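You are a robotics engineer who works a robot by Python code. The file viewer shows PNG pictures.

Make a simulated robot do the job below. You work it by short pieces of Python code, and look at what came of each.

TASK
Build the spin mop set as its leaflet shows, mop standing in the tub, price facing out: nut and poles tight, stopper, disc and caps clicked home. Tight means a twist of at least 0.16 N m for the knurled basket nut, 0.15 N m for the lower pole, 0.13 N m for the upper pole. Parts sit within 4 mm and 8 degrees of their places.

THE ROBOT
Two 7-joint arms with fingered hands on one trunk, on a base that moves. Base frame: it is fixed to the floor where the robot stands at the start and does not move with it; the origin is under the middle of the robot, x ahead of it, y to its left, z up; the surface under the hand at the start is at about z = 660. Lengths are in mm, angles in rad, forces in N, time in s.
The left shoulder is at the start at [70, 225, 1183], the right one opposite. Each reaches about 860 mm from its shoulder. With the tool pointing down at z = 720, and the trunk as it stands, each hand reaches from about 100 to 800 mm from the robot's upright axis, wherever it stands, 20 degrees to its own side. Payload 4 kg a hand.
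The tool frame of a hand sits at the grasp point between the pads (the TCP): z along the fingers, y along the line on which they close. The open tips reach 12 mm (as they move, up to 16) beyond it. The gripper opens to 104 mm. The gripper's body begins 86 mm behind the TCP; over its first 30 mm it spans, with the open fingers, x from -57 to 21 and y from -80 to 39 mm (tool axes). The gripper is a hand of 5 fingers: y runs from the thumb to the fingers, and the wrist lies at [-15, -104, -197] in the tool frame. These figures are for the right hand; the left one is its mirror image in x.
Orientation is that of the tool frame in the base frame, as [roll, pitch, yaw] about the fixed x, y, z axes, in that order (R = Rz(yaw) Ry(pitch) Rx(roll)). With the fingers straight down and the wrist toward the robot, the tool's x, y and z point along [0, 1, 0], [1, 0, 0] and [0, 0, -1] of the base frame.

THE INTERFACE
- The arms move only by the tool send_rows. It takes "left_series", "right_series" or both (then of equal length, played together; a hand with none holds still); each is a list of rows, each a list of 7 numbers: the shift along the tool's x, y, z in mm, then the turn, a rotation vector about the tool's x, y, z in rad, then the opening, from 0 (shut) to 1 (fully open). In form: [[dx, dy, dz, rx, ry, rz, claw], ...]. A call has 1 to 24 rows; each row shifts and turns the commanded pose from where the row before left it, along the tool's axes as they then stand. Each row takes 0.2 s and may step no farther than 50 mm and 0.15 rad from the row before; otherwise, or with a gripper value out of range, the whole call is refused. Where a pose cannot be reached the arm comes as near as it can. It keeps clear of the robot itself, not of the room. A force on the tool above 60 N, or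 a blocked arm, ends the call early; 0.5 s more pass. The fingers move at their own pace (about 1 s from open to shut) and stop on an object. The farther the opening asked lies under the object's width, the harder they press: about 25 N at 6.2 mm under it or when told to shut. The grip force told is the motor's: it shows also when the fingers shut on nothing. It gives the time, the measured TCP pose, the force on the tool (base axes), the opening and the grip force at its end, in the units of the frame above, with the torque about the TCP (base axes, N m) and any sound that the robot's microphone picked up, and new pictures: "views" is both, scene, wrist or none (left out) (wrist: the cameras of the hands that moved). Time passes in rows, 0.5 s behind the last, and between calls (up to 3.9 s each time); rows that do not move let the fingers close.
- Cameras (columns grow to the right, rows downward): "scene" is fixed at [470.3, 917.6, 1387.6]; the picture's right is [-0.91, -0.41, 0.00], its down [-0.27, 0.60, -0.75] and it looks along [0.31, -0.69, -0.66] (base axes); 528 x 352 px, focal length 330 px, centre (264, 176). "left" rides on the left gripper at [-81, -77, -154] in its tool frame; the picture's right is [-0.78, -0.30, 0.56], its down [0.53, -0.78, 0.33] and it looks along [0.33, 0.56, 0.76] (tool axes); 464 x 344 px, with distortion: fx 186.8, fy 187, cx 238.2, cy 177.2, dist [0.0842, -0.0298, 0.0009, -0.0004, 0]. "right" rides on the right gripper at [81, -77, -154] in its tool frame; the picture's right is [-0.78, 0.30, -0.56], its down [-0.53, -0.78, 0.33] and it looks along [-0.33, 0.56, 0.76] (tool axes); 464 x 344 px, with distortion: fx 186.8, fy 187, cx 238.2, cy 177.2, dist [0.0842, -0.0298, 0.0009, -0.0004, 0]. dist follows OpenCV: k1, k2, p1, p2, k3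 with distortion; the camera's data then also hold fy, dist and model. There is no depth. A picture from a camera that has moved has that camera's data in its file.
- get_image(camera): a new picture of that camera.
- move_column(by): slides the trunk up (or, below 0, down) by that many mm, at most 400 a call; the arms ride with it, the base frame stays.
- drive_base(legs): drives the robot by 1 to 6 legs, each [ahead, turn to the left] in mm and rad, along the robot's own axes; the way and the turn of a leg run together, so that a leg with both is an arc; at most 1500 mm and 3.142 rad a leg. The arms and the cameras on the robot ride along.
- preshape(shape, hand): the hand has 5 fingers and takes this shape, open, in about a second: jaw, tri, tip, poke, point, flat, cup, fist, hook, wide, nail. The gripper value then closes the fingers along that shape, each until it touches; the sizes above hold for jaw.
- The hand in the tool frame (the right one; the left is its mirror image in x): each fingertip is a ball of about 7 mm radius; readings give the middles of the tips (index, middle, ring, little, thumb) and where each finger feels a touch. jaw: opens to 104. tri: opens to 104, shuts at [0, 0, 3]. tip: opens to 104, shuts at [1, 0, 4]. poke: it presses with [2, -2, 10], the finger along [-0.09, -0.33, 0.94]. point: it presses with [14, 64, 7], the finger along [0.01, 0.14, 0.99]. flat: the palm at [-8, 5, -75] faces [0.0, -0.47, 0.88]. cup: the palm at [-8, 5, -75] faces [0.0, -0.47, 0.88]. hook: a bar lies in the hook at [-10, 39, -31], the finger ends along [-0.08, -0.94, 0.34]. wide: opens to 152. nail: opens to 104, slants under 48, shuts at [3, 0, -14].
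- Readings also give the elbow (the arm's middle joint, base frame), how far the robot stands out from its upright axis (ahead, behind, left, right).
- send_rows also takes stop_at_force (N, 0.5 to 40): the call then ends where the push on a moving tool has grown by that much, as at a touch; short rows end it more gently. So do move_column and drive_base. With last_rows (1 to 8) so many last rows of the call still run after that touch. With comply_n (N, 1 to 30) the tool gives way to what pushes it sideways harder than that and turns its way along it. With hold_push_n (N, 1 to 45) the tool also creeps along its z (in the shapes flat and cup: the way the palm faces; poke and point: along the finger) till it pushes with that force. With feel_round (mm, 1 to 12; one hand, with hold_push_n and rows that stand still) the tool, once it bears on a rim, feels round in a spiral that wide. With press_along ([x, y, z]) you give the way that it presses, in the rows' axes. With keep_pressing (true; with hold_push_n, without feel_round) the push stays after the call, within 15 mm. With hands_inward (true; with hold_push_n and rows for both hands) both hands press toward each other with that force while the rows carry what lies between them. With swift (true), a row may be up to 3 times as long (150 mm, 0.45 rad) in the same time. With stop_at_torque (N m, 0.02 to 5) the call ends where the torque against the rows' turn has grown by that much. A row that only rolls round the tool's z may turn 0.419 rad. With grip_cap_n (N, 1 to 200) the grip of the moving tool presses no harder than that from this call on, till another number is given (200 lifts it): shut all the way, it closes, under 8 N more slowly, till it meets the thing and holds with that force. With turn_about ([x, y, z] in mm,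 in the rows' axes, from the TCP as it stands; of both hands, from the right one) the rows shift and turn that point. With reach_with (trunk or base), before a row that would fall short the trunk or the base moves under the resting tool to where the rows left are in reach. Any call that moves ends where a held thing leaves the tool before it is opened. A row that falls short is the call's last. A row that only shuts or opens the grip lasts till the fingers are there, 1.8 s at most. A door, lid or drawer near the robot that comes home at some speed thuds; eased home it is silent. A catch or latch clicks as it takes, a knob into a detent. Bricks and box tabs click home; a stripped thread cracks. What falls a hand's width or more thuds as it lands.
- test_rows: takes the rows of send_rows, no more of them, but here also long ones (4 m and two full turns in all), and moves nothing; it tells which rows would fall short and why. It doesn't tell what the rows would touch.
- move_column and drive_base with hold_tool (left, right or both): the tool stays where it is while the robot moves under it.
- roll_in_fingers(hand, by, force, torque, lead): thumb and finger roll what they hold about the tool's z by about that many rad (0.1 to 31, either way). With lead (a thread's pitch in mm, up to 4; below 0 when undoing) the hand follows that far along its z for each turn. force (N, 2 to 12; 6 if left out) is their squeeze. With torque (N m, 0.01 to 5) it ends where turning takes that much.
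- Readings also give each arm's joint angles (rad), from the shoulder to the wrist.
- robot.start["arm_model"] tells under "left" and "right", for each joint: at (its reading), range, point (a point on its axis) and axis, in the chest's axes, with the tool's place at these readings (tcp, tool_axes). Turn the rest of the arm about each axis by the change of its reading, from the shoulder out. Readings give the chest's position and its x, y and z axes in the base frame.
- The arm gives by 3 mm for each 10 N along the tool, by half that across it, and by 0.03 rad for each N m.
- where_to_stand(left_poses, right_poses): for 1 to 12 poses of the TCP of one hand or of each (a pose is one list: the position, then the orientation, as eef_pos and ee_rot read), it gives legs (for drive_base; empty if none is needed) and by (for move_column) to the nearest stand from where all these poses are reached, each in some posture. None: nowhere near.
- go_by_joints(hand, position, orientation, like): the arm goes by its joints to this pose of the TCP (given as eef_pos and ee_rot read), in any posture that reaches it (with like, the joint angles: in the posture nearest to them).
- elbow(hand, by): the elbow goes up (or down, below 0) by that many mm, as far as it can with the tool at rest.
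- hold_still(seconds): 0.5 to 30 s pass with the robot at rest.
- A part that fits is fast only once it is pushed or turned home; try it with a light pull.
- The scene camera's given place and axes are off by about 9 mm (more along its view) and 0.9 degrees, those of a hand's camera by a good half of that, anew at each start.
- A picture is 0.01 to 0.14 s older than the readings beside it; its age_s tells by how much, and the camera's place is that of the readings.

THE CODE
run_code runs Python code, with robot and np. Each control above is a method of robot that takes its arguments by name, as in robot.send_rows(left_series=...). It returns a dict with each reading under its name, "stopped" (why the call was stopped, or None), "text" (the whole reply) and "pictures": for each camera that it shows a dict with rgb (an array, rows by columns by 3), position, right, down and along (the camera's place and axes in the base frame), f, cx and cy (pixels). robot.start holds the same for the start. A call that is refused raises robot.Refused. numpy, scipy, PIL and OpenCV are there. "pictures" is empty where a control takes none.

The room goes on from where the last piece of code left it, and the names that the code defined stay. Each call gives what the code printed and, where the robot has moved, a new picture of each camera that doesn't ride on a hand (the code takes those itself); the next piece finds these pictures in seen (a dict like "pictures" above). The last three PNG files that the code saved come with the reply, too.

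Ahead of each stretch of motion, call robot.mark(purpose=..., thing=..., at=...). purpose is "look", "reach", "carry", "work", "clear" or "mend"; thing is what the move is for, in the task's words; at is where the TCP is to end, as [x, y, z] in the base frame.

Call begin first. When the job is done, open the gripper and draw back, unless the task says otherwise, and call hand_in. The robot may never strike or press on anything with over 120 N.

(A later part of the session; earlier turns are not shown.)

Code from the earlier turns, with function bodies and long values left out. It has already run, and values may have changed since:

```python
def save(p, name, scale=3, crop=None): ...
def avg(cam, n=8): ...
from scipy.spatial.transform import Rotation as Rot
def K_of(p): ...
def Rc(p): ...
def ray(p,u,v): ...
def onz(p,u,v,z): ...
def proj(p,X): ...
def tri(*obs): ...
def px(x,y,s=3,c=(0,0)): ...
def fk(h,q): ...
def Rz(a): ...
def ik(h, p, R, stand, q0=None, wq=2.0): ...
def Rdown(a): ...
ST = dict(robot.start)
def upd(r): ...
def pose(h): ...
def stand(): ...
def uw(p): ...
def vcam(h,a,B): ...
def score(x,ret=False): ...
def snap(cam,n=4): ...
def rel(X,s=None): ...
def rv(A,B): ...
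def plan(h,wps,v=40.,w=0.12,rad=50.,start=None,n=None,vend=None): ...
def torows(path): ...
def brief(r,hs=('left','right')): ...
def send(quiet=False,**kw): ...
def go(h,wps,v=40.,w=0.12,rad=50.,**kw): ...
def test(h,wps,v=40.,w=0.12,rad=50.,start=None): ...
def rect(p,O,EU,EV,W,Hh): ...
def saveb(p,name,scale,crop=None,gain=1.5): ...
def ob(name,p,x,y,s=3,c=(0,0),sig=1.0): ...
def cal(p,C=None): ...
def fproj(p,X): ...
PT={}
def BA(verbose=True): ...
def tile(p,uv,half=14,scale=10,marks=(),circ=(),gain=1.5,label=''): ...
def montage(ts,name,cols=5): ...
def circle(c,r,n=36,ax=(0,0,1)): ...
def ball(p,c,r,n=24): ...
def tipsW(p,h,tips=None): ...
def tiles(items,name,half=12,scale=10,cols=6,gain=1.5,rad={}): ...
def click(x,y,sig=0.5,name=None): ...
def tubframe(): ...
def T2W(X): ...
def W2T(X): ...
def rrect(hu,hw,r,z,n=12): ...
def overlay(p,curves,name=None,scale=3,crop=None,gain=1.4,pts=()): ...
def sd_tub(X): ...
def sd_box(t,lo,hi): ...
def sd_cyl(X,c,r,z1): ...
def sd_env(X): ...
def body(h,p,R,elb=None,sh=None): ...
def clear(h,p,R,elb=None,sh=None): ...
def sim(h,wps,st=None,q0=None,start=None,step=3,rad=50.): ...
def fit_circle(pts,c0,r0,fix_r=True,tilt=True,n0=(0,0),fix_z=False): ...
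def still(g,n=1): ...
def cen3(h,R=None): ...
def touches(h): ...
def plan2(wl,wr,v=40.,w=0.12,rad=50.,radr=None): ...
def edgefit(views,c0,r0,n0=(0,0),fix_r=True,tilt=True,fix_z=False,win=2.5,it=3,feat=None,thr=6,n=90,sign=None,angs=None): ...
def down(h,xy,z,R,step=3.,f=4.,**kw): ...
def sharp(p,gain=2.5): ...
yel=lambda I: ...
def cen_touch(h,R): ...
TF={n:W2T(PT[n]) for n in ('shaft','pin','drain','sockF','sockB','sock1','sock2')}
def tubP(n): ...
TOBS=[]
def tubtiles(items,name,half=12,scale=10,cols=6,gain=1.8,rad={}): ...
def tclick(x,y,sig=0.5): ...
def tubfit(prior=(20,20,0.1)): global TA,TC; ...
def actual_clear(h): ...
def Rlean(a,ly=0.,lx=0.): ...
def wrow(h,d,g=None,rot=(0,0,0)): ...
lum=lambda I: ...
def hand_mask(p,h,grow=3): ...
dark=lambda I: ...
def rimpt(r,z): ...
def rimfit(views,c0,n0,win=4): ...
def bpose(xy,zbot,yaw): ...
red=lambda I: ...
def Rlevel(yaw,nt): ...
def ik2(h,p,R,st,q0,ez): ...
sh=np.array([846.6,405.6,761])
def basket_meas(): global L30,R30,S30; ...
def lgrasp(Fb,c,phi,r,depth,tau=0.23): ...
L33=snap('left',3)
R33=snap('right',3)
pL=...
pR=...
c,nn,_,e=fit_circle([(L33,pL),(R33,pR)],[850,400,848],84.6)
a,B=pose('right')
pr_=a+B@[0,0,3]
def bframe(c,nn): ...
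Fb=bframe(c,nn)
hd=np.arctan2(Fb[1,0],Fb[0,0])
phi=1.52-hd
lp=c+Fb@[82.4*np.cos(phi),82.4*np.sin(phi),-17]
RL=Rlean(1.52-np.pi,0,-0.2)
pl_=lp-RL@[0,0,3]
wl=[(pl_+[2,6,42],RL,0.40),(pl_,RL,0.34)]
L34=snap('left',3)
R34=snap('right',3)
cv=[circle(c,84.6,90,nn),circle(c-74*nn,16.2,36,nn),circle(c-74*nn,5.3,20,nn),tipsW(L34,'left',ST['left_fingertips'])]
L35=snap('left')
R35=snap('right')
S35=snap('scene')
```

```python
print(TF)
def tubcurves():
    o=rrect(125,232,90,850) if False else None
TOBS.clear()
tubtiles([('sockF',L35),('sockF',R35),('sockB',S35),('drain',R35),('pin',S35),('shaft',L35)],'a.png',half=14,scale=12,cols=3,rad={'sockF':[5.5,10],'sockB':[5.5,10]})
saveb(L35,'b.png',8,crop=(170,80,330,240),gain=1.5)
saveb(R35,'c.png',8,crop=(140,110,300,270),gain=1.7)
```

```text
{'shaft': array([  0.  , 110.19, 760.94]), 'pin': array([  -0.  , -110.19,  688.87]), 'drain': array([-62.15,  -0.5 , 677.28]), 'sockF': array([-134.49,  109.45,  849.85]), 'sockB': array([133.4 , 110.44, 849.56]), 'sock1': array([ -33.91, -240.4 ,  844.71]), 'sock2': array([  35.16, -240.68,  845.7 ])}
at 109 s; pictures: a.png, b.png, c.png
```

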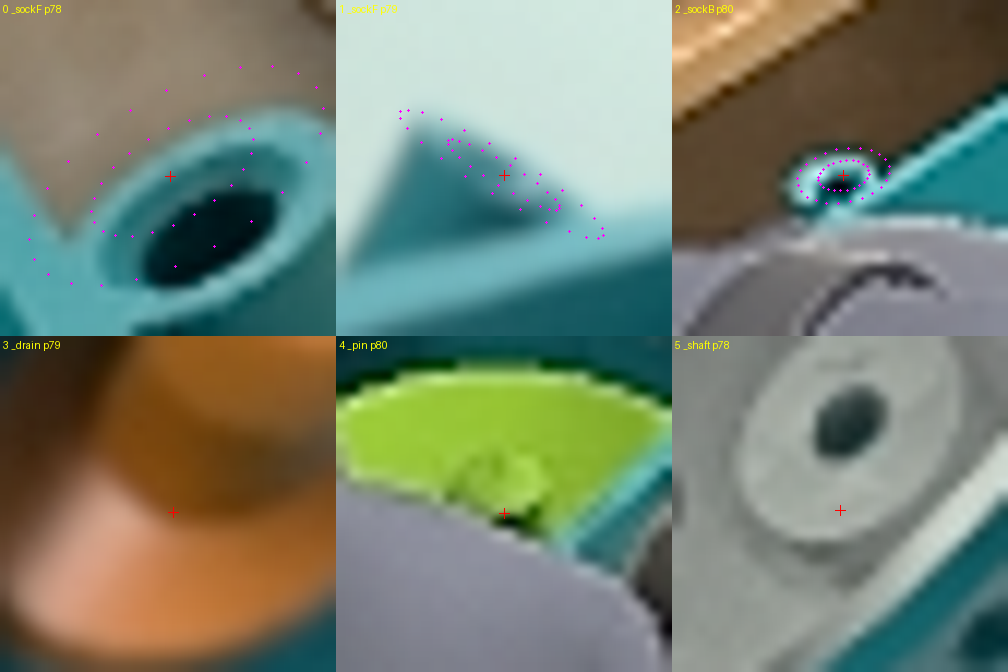

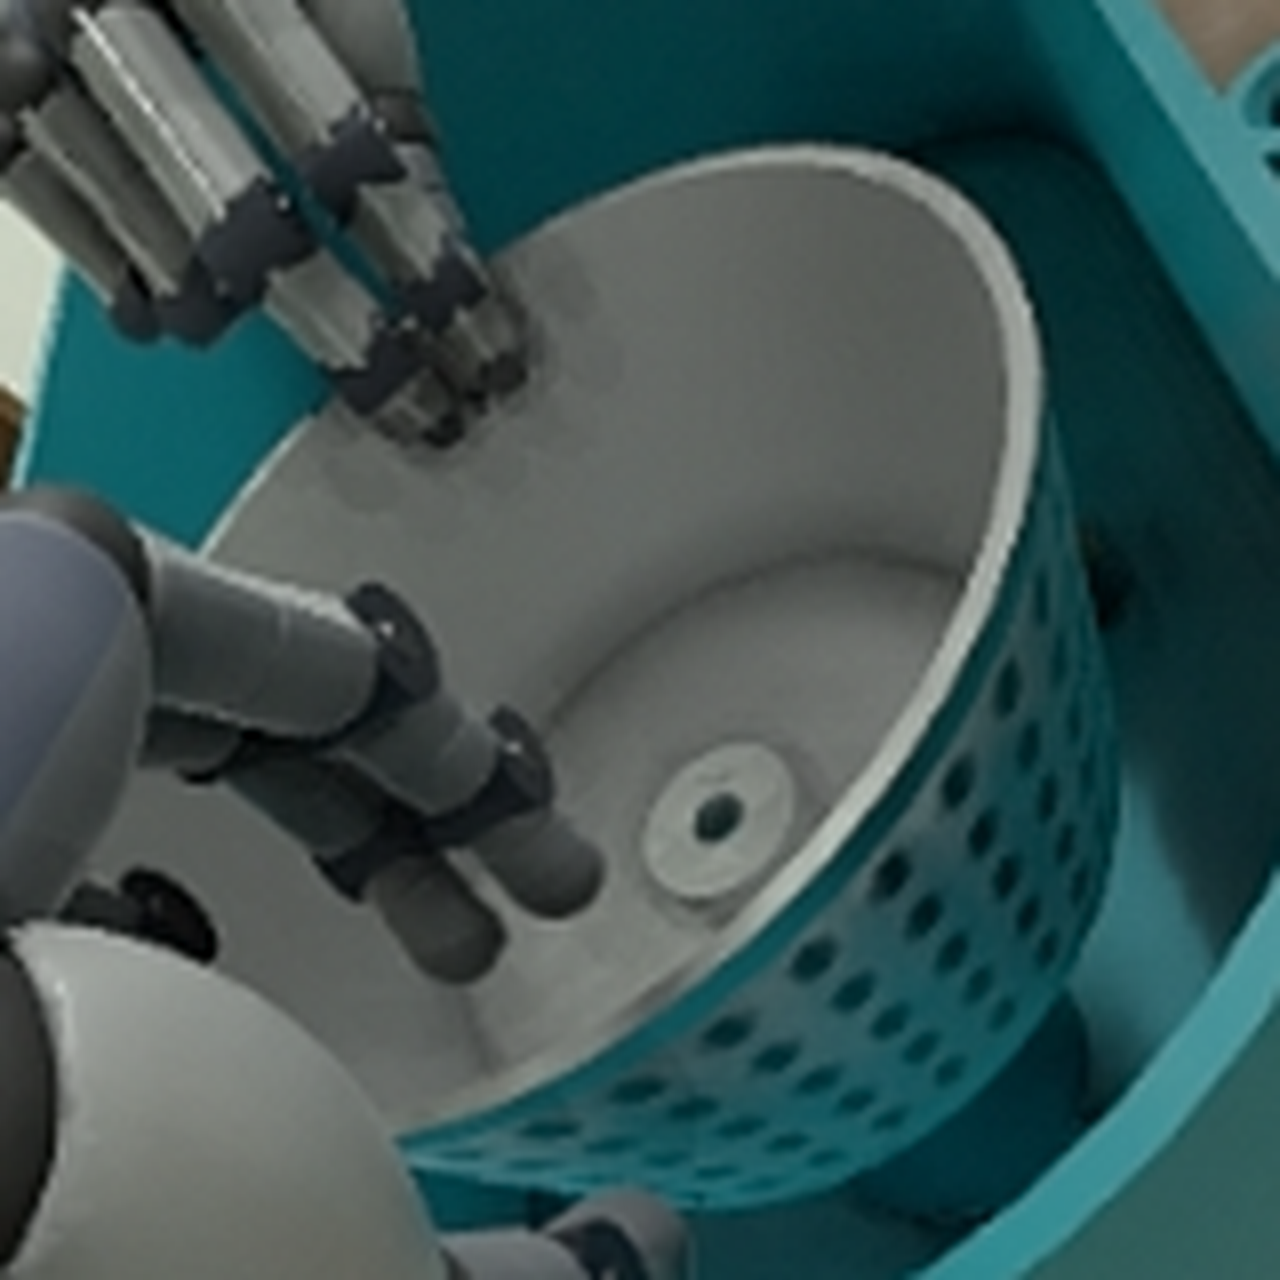

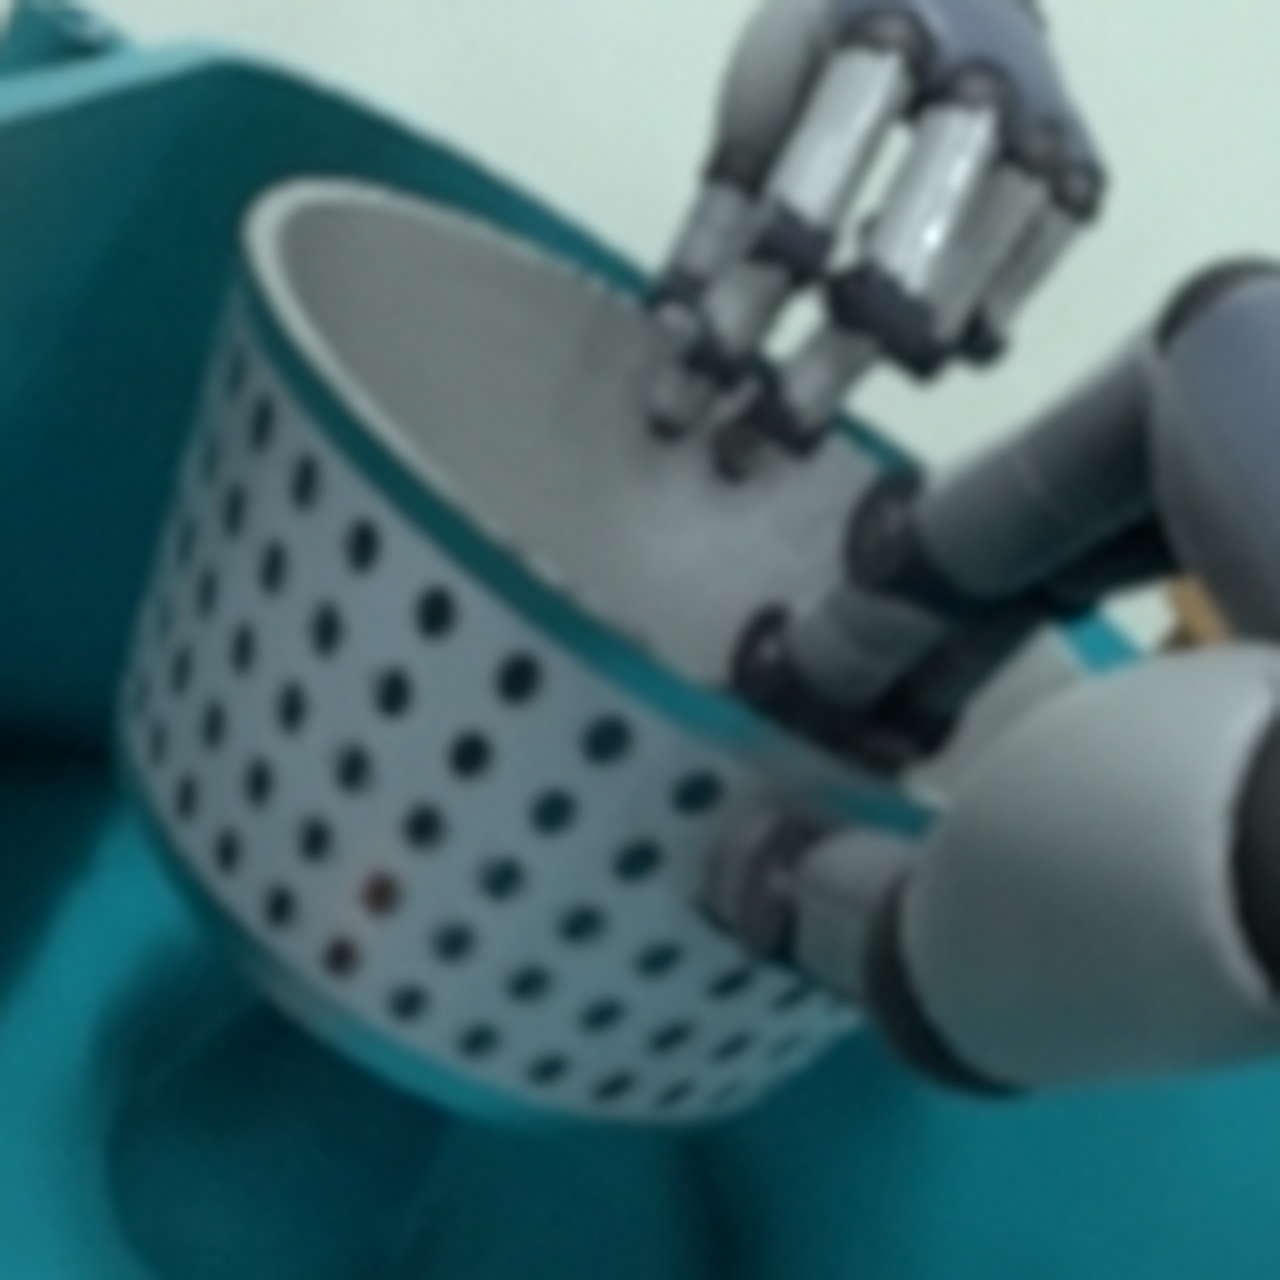

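```python
cL=(170,80);cR=(140,110)
pl=[px(x,y,8,cL) for x,y in [(800,143),(900,158),(980,215),(1025,290),(1043,380),(1040,460),(1010,580),(960,690),(900,780),(800,905),(700,985),(600,1048),(500,1100),(420,1130),(700,160),(600,195),(520,232),(300,425),(220,530)]]
pr=[px(x,y,8,cR) for x,y in [(245,230),(270,190),(320,178),(400,190),(500,225),(600,278),(640,305),(265,290),(320,370),(400,460),(500,550),(600,625),(700,690)]]
c,n,r,e=fit_circle([(L35,np.array(pl)),(R35,np.array(pr))],[840,404,846],88.5,fix_r=False)
print(c,n,r,e)
c,n,r,e=fit_circle([(L35,np.array(pl)),(R35,np.array(pr))],[840,404,846],88.5,fix_r=True)
print(c,n,r,e, 'hub',c-74*n)
hu=px(718,818,8,cL)
for z in (768,772,776): print(onz(cal(L35),*hu,z))
TOBS.clear()
tclick(208,211); tclick(672+163,180)
print(TOBS[0][2:],onz(cal(L35),*TOBS[0][2:4],850),tubP('sockF'))
print(onz(cal(S35),*TOBS[1][2:4],849.6),tubP('sockB'))
overlay(L35,[rrect(125,232,90,849),rrect(121,228,86,849),circle(c,88.5,60,n),circle(c-74*n,16.2,24,n)],'a.png',3)
overlay(R35,[rrect(125,232,90,849),rrect(121,228,86,849),circle(c,88.5,60,n),circle(T2W([-62.15,-.5,714]),10,24),circle(T2W([0,110.2,720]),20,24)],'b.png',3)
overlay(S35,[rrect(125,232,90,849),rrect(121,228,86,849),circle(c,88.5,60,n)],'c.png',6,crop=(140,100,330,280))
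```

```text
[835.4  404.85 845.96] [-0.04 -0.03  1.  ] 89.05212716516935 1.1444681291976535
[834.87 405.06 845.81] [-0.04 -0.02  1.  ] 88.5 1.1979710025082044 hub [837.63 406.84 771.89]
[839.3  401.32 768.  ]
[838.06 405.01 772.  ]
[836.82 408.7  776.  ]
(333.8333333333333, 89.08333333333333, 0.5) [716.44 438.78 850.  ] [715.58 432.63 849.85]
[978.96 381.72 849.6 ] [978.17 379.59 849.56]
at 109 s; pictures: a.png, b.png, c.png
```

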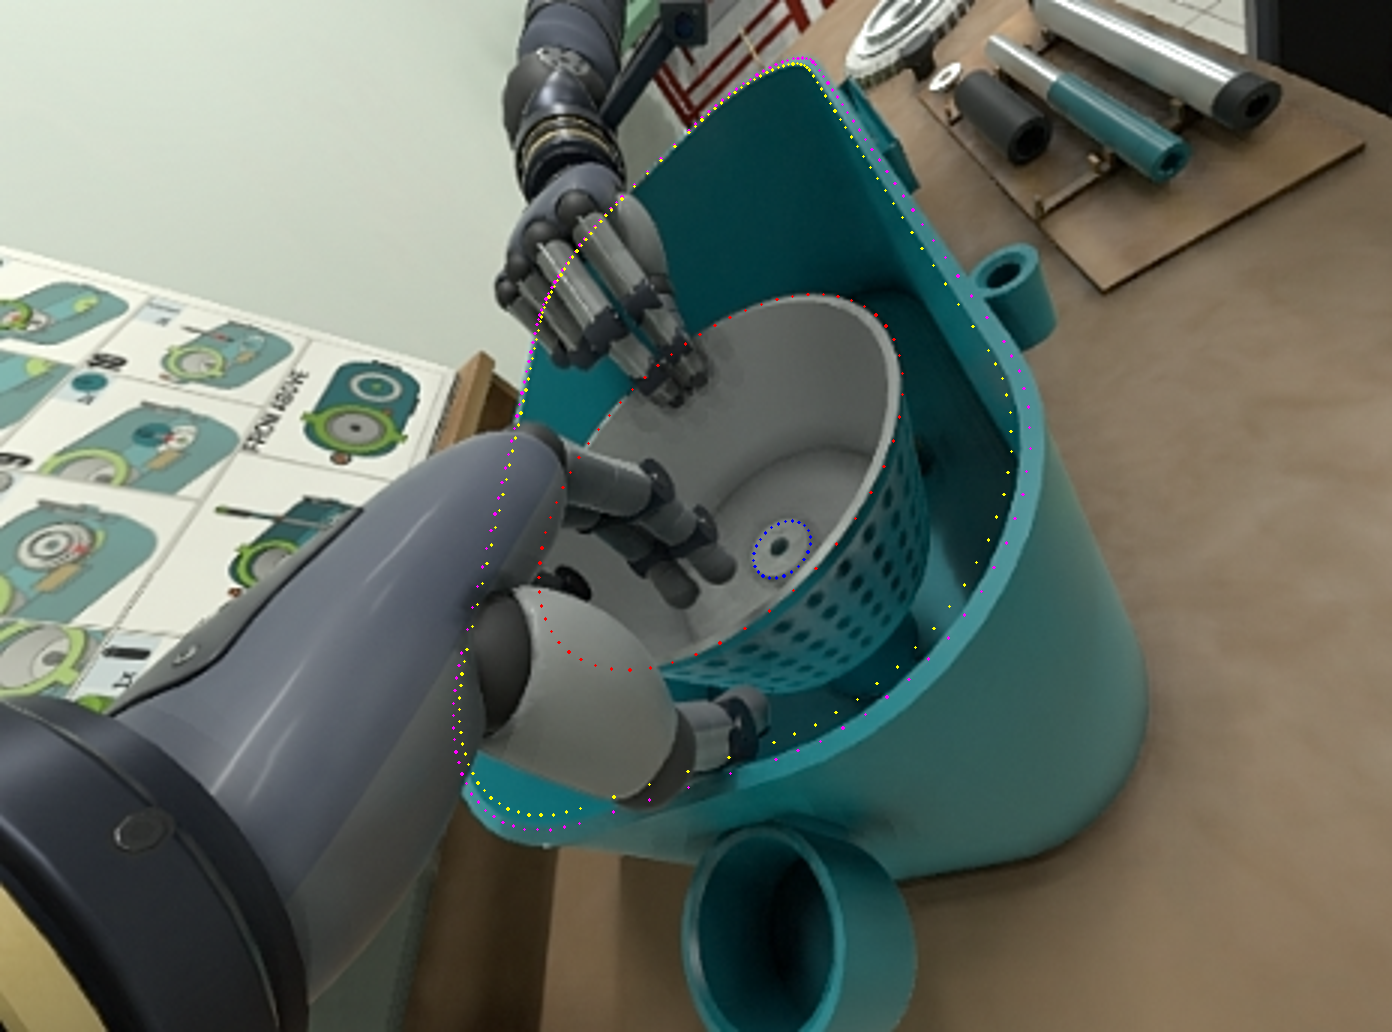

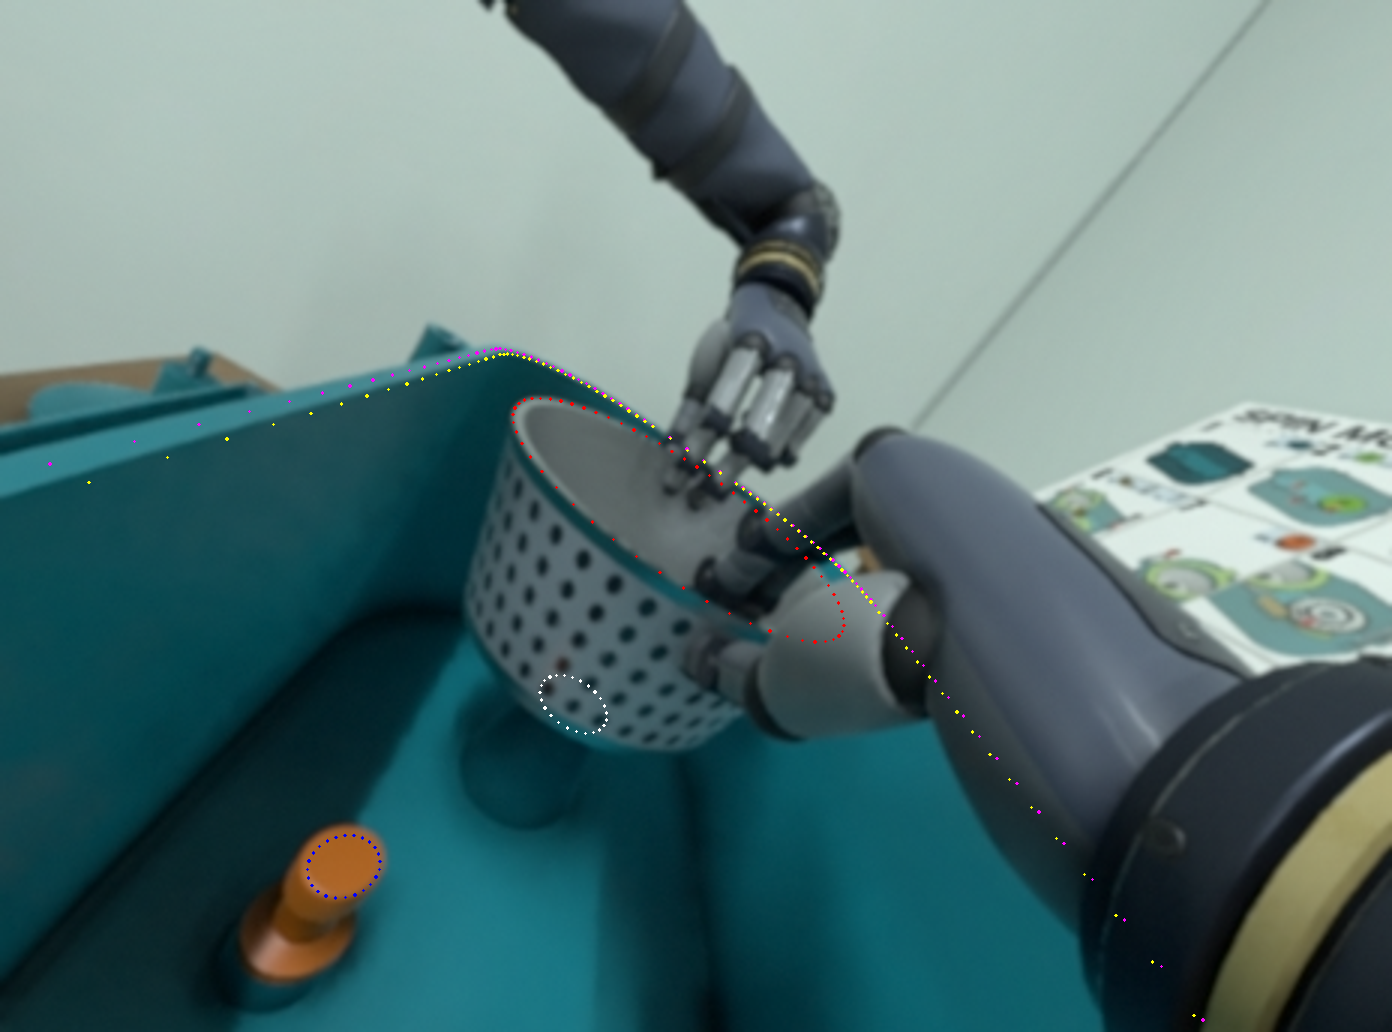

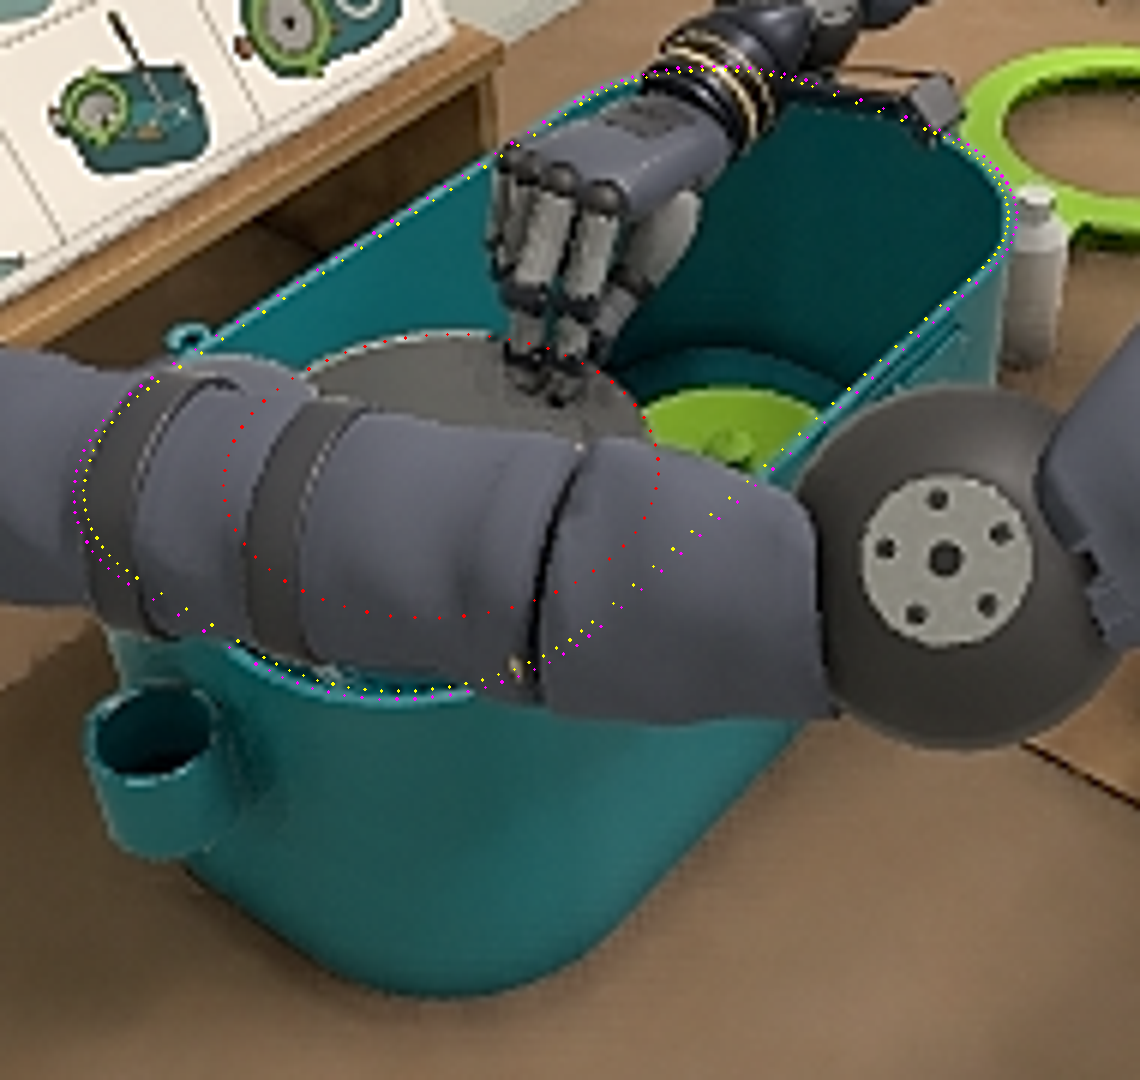

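```python
RLg=Rlean(-1.70,0,0.33); print(RLg.round(3))
RLg2=Rlean(-1.70,0,-0.33); print(RLg2.round(3))
for h in ('left','right'):
    print([ (j.get('name'),np.round(j['range'],2)) for j in robot.start['arm_model'][h]['joints']] if isinstance(robot.start['arm_model'][h],dict) and 'joints' in robot.start['arm_model'][h] else robot.start['arm_model'][h])
```

```text
[[ 0.99 -0.12  0.04]
 [-0.13 -0.94  0.32]
 [ 0.   -0.32 -0.95]]
[[ 0.99 -0.12 -0.04]
 [-0.13 -0.94 -0.32]
 [ 0.    0.32 -0.95]]
{'at': [0.41399, 0.51156, -0.14207, 2.2342, 0.47665, -1.86523, 0.4297], 'range': [[-1.15192, 2.96706], [-0.40143, 2.56563], [-2.56563, 2.56563], [0.03491, 2.51327], [-2.86234, 2.86234], [-2.00713, 2.00713], [-3.00197, 3.00197]], 'point': [[69.8, 154.9, 0.1], [69.8, 224.9, 0.1], [104.6, 273.4, -78.9], [204.3, 384.0, -256.6], [272.9, 350.6, -190.1], [382.5, 266.6, -30.9], [415.6, 266.6, -74.8]], 'axis': [[0.0, -1.0, -0.0001], [0.9155, 0.0, 0.4024], [-0.3509, -0.4897, 0.7982], [0.0654, -0.8631, -0.5008], [-0.52, 0.3989, -0.7553], [-0.3327, -0.909, -0.2509], [-0.6019, -0.0001, 0.7985]], 'slides': [False, False, False, False, False, False, False], 'tcp': [487.0, 251.6, -228.1], 'tool_axes': [[0.0, 1.0, 0.0002], [1.0, 0.0, 0.0002], [0.0002, 0.0002, -1.0]]}
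{'at': [0.45693, -0.06912, -0.27262, 2.17677, -0.12846, -2.0094, 0.20159], 'range': [[-1.15192, 2.96706], [-0.40143, 2.56563], [-2.56563, 2.56563], [0.03491, 2.51327], [-2.86234, 2.86234], [-2.00713, 2.00713], [-3.00197, 3.00197]], 'point': [[69.8, -155.1, 0.1], [69.8, -225.1, 0.1], [113.4, -218.3, -88.6], [232.2, -196.9, -286.5], [294.1, -174.7, -209.6], [389.6, -136.5, -25.6], [422.7, -136.5, -69.5]], 'axis': [[0.0, -1.0, -0.0001], [-0.8973, 0.0, -0.4414], [0.4403, 0.0692, -0.8952], [0.2709, -0.9608, 0.059], [0.4528, 0.1813, 0.873], [0.1599, -0.9798, 0.1205], [0.6019, 0.0, -0.7986]], 'slides': [False, False, False, False, False, False, False], 'tcp': [494.1, -121.5, -222.8], 'tool_axes': [[0.0, 1.0, 0.0], [1.0, 0.0, 0.0001], [0.0001, 0.0, -1.0]]}
at 109 s; pictures: none, as the robot has not moved
```

```python
sim('left',[([846,487,838],RLg,0.1),([857,491,838],RLg,0.1),([857,491,812],RLg,0.1)],step=2)
test('left',[([846,487,838],RLg,0.1),([857,491,838],RLg,0.1),([857,491,812],RLg,0.1)])
pr_,Rr_=pose('right')
ax=Rr_[:,0]
for t in (0,0.2,-0.2):
    R2=Rot.from_rotvec(ax*t).as_matrix()@Rr_
    print(t,R2[:,2])
    sim('right',[(pr_+[11,4,0],R2,0),(pr_+[11,4,-28],R2,0)],step=20)
```

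```text
[851. 480. 839.] e=0 [ 1.    0.4  -0.73  0.79  1.63 -1.73 -1.72] elb [ 570.  554. 1028.] [(33, 'palm', 'tub'), (64, 'palm', 'holder')]
[850. 482. 839.] e=0 [ 0.99  0.43 -0.78  0.93  1.54 -1.7  -1.64] elb [ 564.  561. 1027.] [(37, 'palm', 'tub'), (67, 'palm', 'holder')]
[848. 485. 838.] e=0 [ 1.    0.45 -0.86  1.1   1.4  -1.67 -1.53] elb [ 559.  566. 1029.] [(44, 'palm', 'tub'), (71, 'palm', 'holder')]
[857. 491. 822.] e=0 [ 1.02  0.42 -0.94  1.1   1.27 -1.63 -1.51] elb [ 568.  559. 1031.] [(33, 'palm', 'tub'), (57, 'palm', 'holder')]
[857. 491. 812.] e=0 [ 1.01  0.42 -0.95  1.09  1.27 -1.61 -1.53] elb [ 568.  557. 1027.] [(29, 'palm', 'tub'), (50, 'palm', 'holder')]
every row is in reach
left fingertips at the last pose, as now bent (base frame): [[845.0, 473.0, 799.0], [862.0, 471.0, 799.0], [880.0, 480.0, 865.0], [891.0, 478.0, 871.0], [860.0, 519.0, 816.0]]
0 [ 0.09  0.64 -0.76]
[830. 320. 832.] e=0 [ 0.6   0.61 -1.12  1.72 -1.69  0.18  2.5 ] elb [ 711. -178.  954.] [(27, 'fore', 'tub'), (123, 'fore', 'bottle')]
[840. 324. 804.] e=0 [ 0.5   0.52 -1.    1.6  -1.43  0.27  2.13] elb [ 689. -161.  928.] [(1, 'fore', 'tub'), (97, 'fore', 'bottle')]
0.2 [ 0.06  0.48 -0.88]
[830. 320. 832.] e=0 [ 0.6   0.61 -1.12  1.72 -1.69  0.18  2.5 ] elb [ 711. -178.  954.] [(27, 'fore', 'tub'), (123, 'fore', 'bottle')]
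[840. 324. 804.] e=0 [ 0.61  0.52 -1.06  1.65 -2.01  0.43  2.79] elb [ 714. -152.  946.] [(38, 'fore', 'tub'), (127, 'flange', 'stand')]
-0.2 [ 0.12  0.78 -0.62]
[830. 320. 832.] e=0 [ 0.6   0.61 -1.12  1.72 -1.69  0.18  2.5 ] elb [ 711. -178.  954.] [(27, 'fore', 'tub'), (123, 'fore', 'bottle')]
[840. 324. 804.] e=0 [ 0.23  0.32 -0.6   1.5  -1.14  0.52  1.55] elb [ 613. -126.  877.] [(-40, 'fore', 'tub'), (46, 'fore', 'bottle')]
at 109 s; pictures: scene
```

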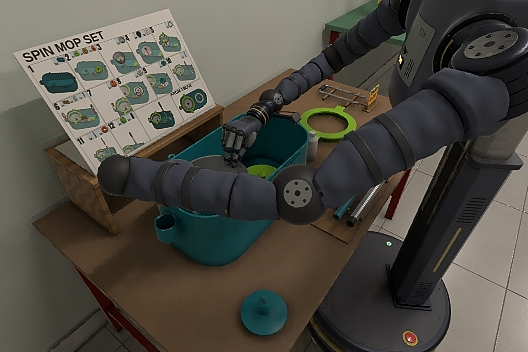

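```python
robot.mark(purpose='reach',thing='basket rim (second hand)',at=[846,487,838])
rows=torows(plan('left',[([846,487.5,838],RLg,0.13)],v=30,w=0.11))
rows+= still(0.0,2)
r=send(left=rows,grip_cap_n=8)
brief(r,('right',))
L36=snap('left');R36=snap('right');S36=snap('scene')
saveb(L36,'a.png',3,gain=1.5); saveb(R36,'b.png',3,gain=1.5)
```

```text
t=112.6 stopped=None
 left p=[846.6 490.7 837.5] yaw=-1.697 z=[0.043, 0.316, -0.948] F=[0.1, -3.4, -0.2] T=[-0.03, 0.03, -0.02] gap=11.1 gf=5.1 elbow=[559.3, 570.2, 1035.4] q=[1.02, 0.47, -0.95, 1.2, 1.31, -1.65, -1.46]
 left_touch: [[-8.0, 6.3, 6.5], [8.2, 8.2, 9.4], -, -, [-0.7, -2.7, -6.9]] | right_touch: [[7.9, 1.9, 0.5], [-8.6, 1.7, 1.3], -, -, [-0.2, -1.4, 5.2]] | left joints allow a turn about the tool's z of: [1.745, -3.665]
t=112.6 stopped=None
 right p=[830.1 322.5 832.2] yaw=1.363 z=[0.089, 0.641, -0.763] F=[-0.2, 2.7, -0.5] T=[-0.03, 0.02, 0.03] gap=0.1 gf=9.2 elbow=[711.6, -176.4, 951.7] q=[0.6, 0.6, -1.12, 1.72, -1.71, 0.18, 2.52]
 left_touch: [[-8.0, 6.3, 6.5], [8.2, 8.2, 9.4], -, -, [-0.7, -2.7, -6.9]] | right_touch: [[7.9, 1.9, 0.5], [-8.6, 1.7, 1.3], -, -, [-0.2, -1.4, 5.2]] | left joints allow a turn about the tool's z of: [1.745, -3.665]
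at 113 s; pictures: scene, a.png, b.png
```

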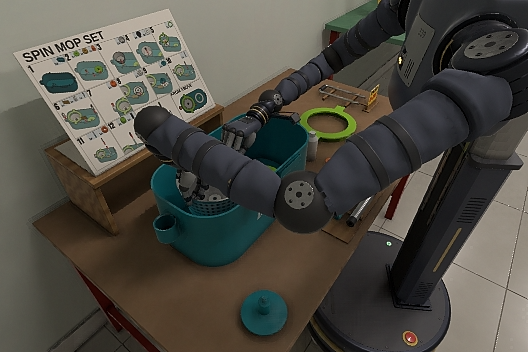

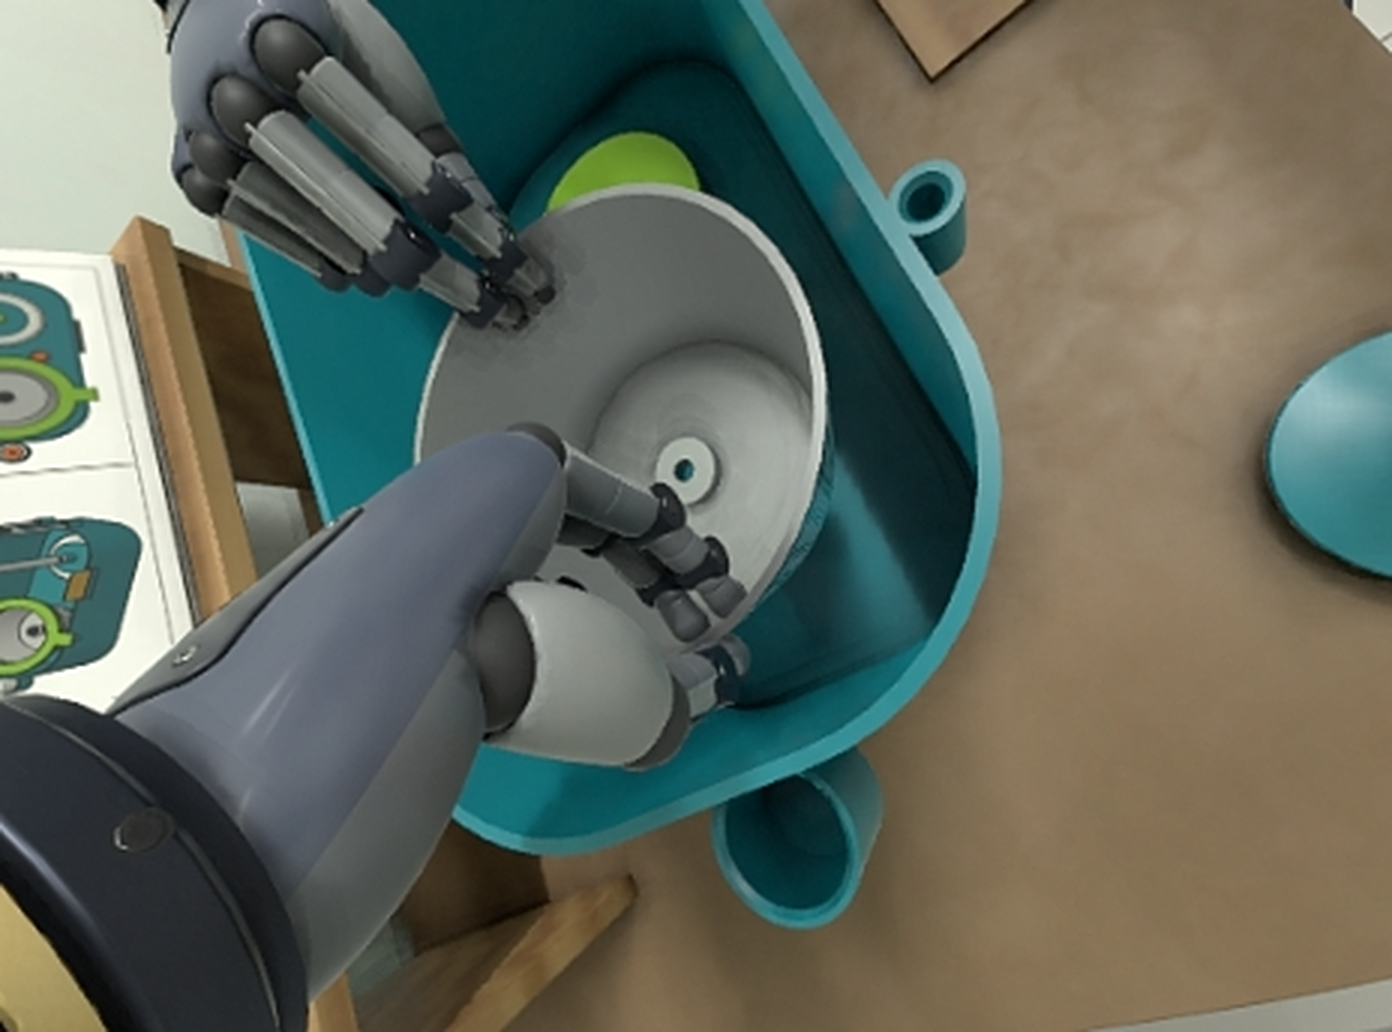

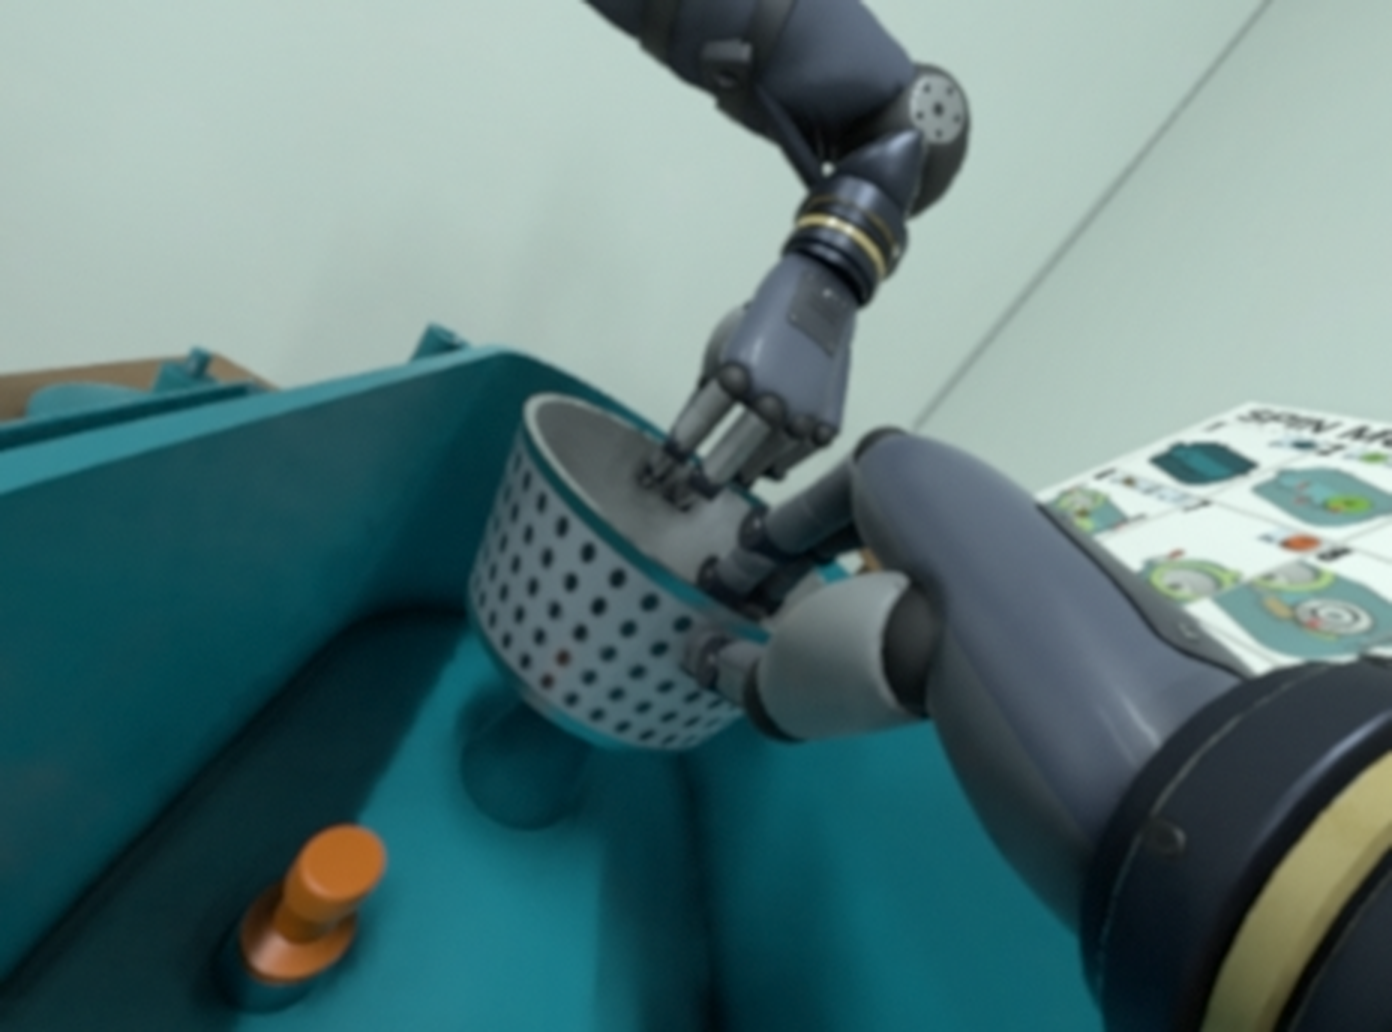

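```python
saveb(L36,'a.png',8,crop=(130,45,290,225),gain=1.4)
saveb(R36,'b.png',8,crop=(140,110,300,270),gain=1.7)
TOBS.clear()
PT['_st']=T2W([-62.15,-.5,714]); TF['st']=np.array([-62.15,-.5,714])
tubtiles([('sockF',L36),('st',R36),('sockB',S36),('sockF',S36),('sock1',S36),('shaft',L36)],'c.png',half=18,scale=10,cols=3,rad={'sockF':[5.5,10],'sockB':[5.5,10],'st':[10.5]})
```

```text
at 113 s; pictures: a.png, b.png, c.png
```

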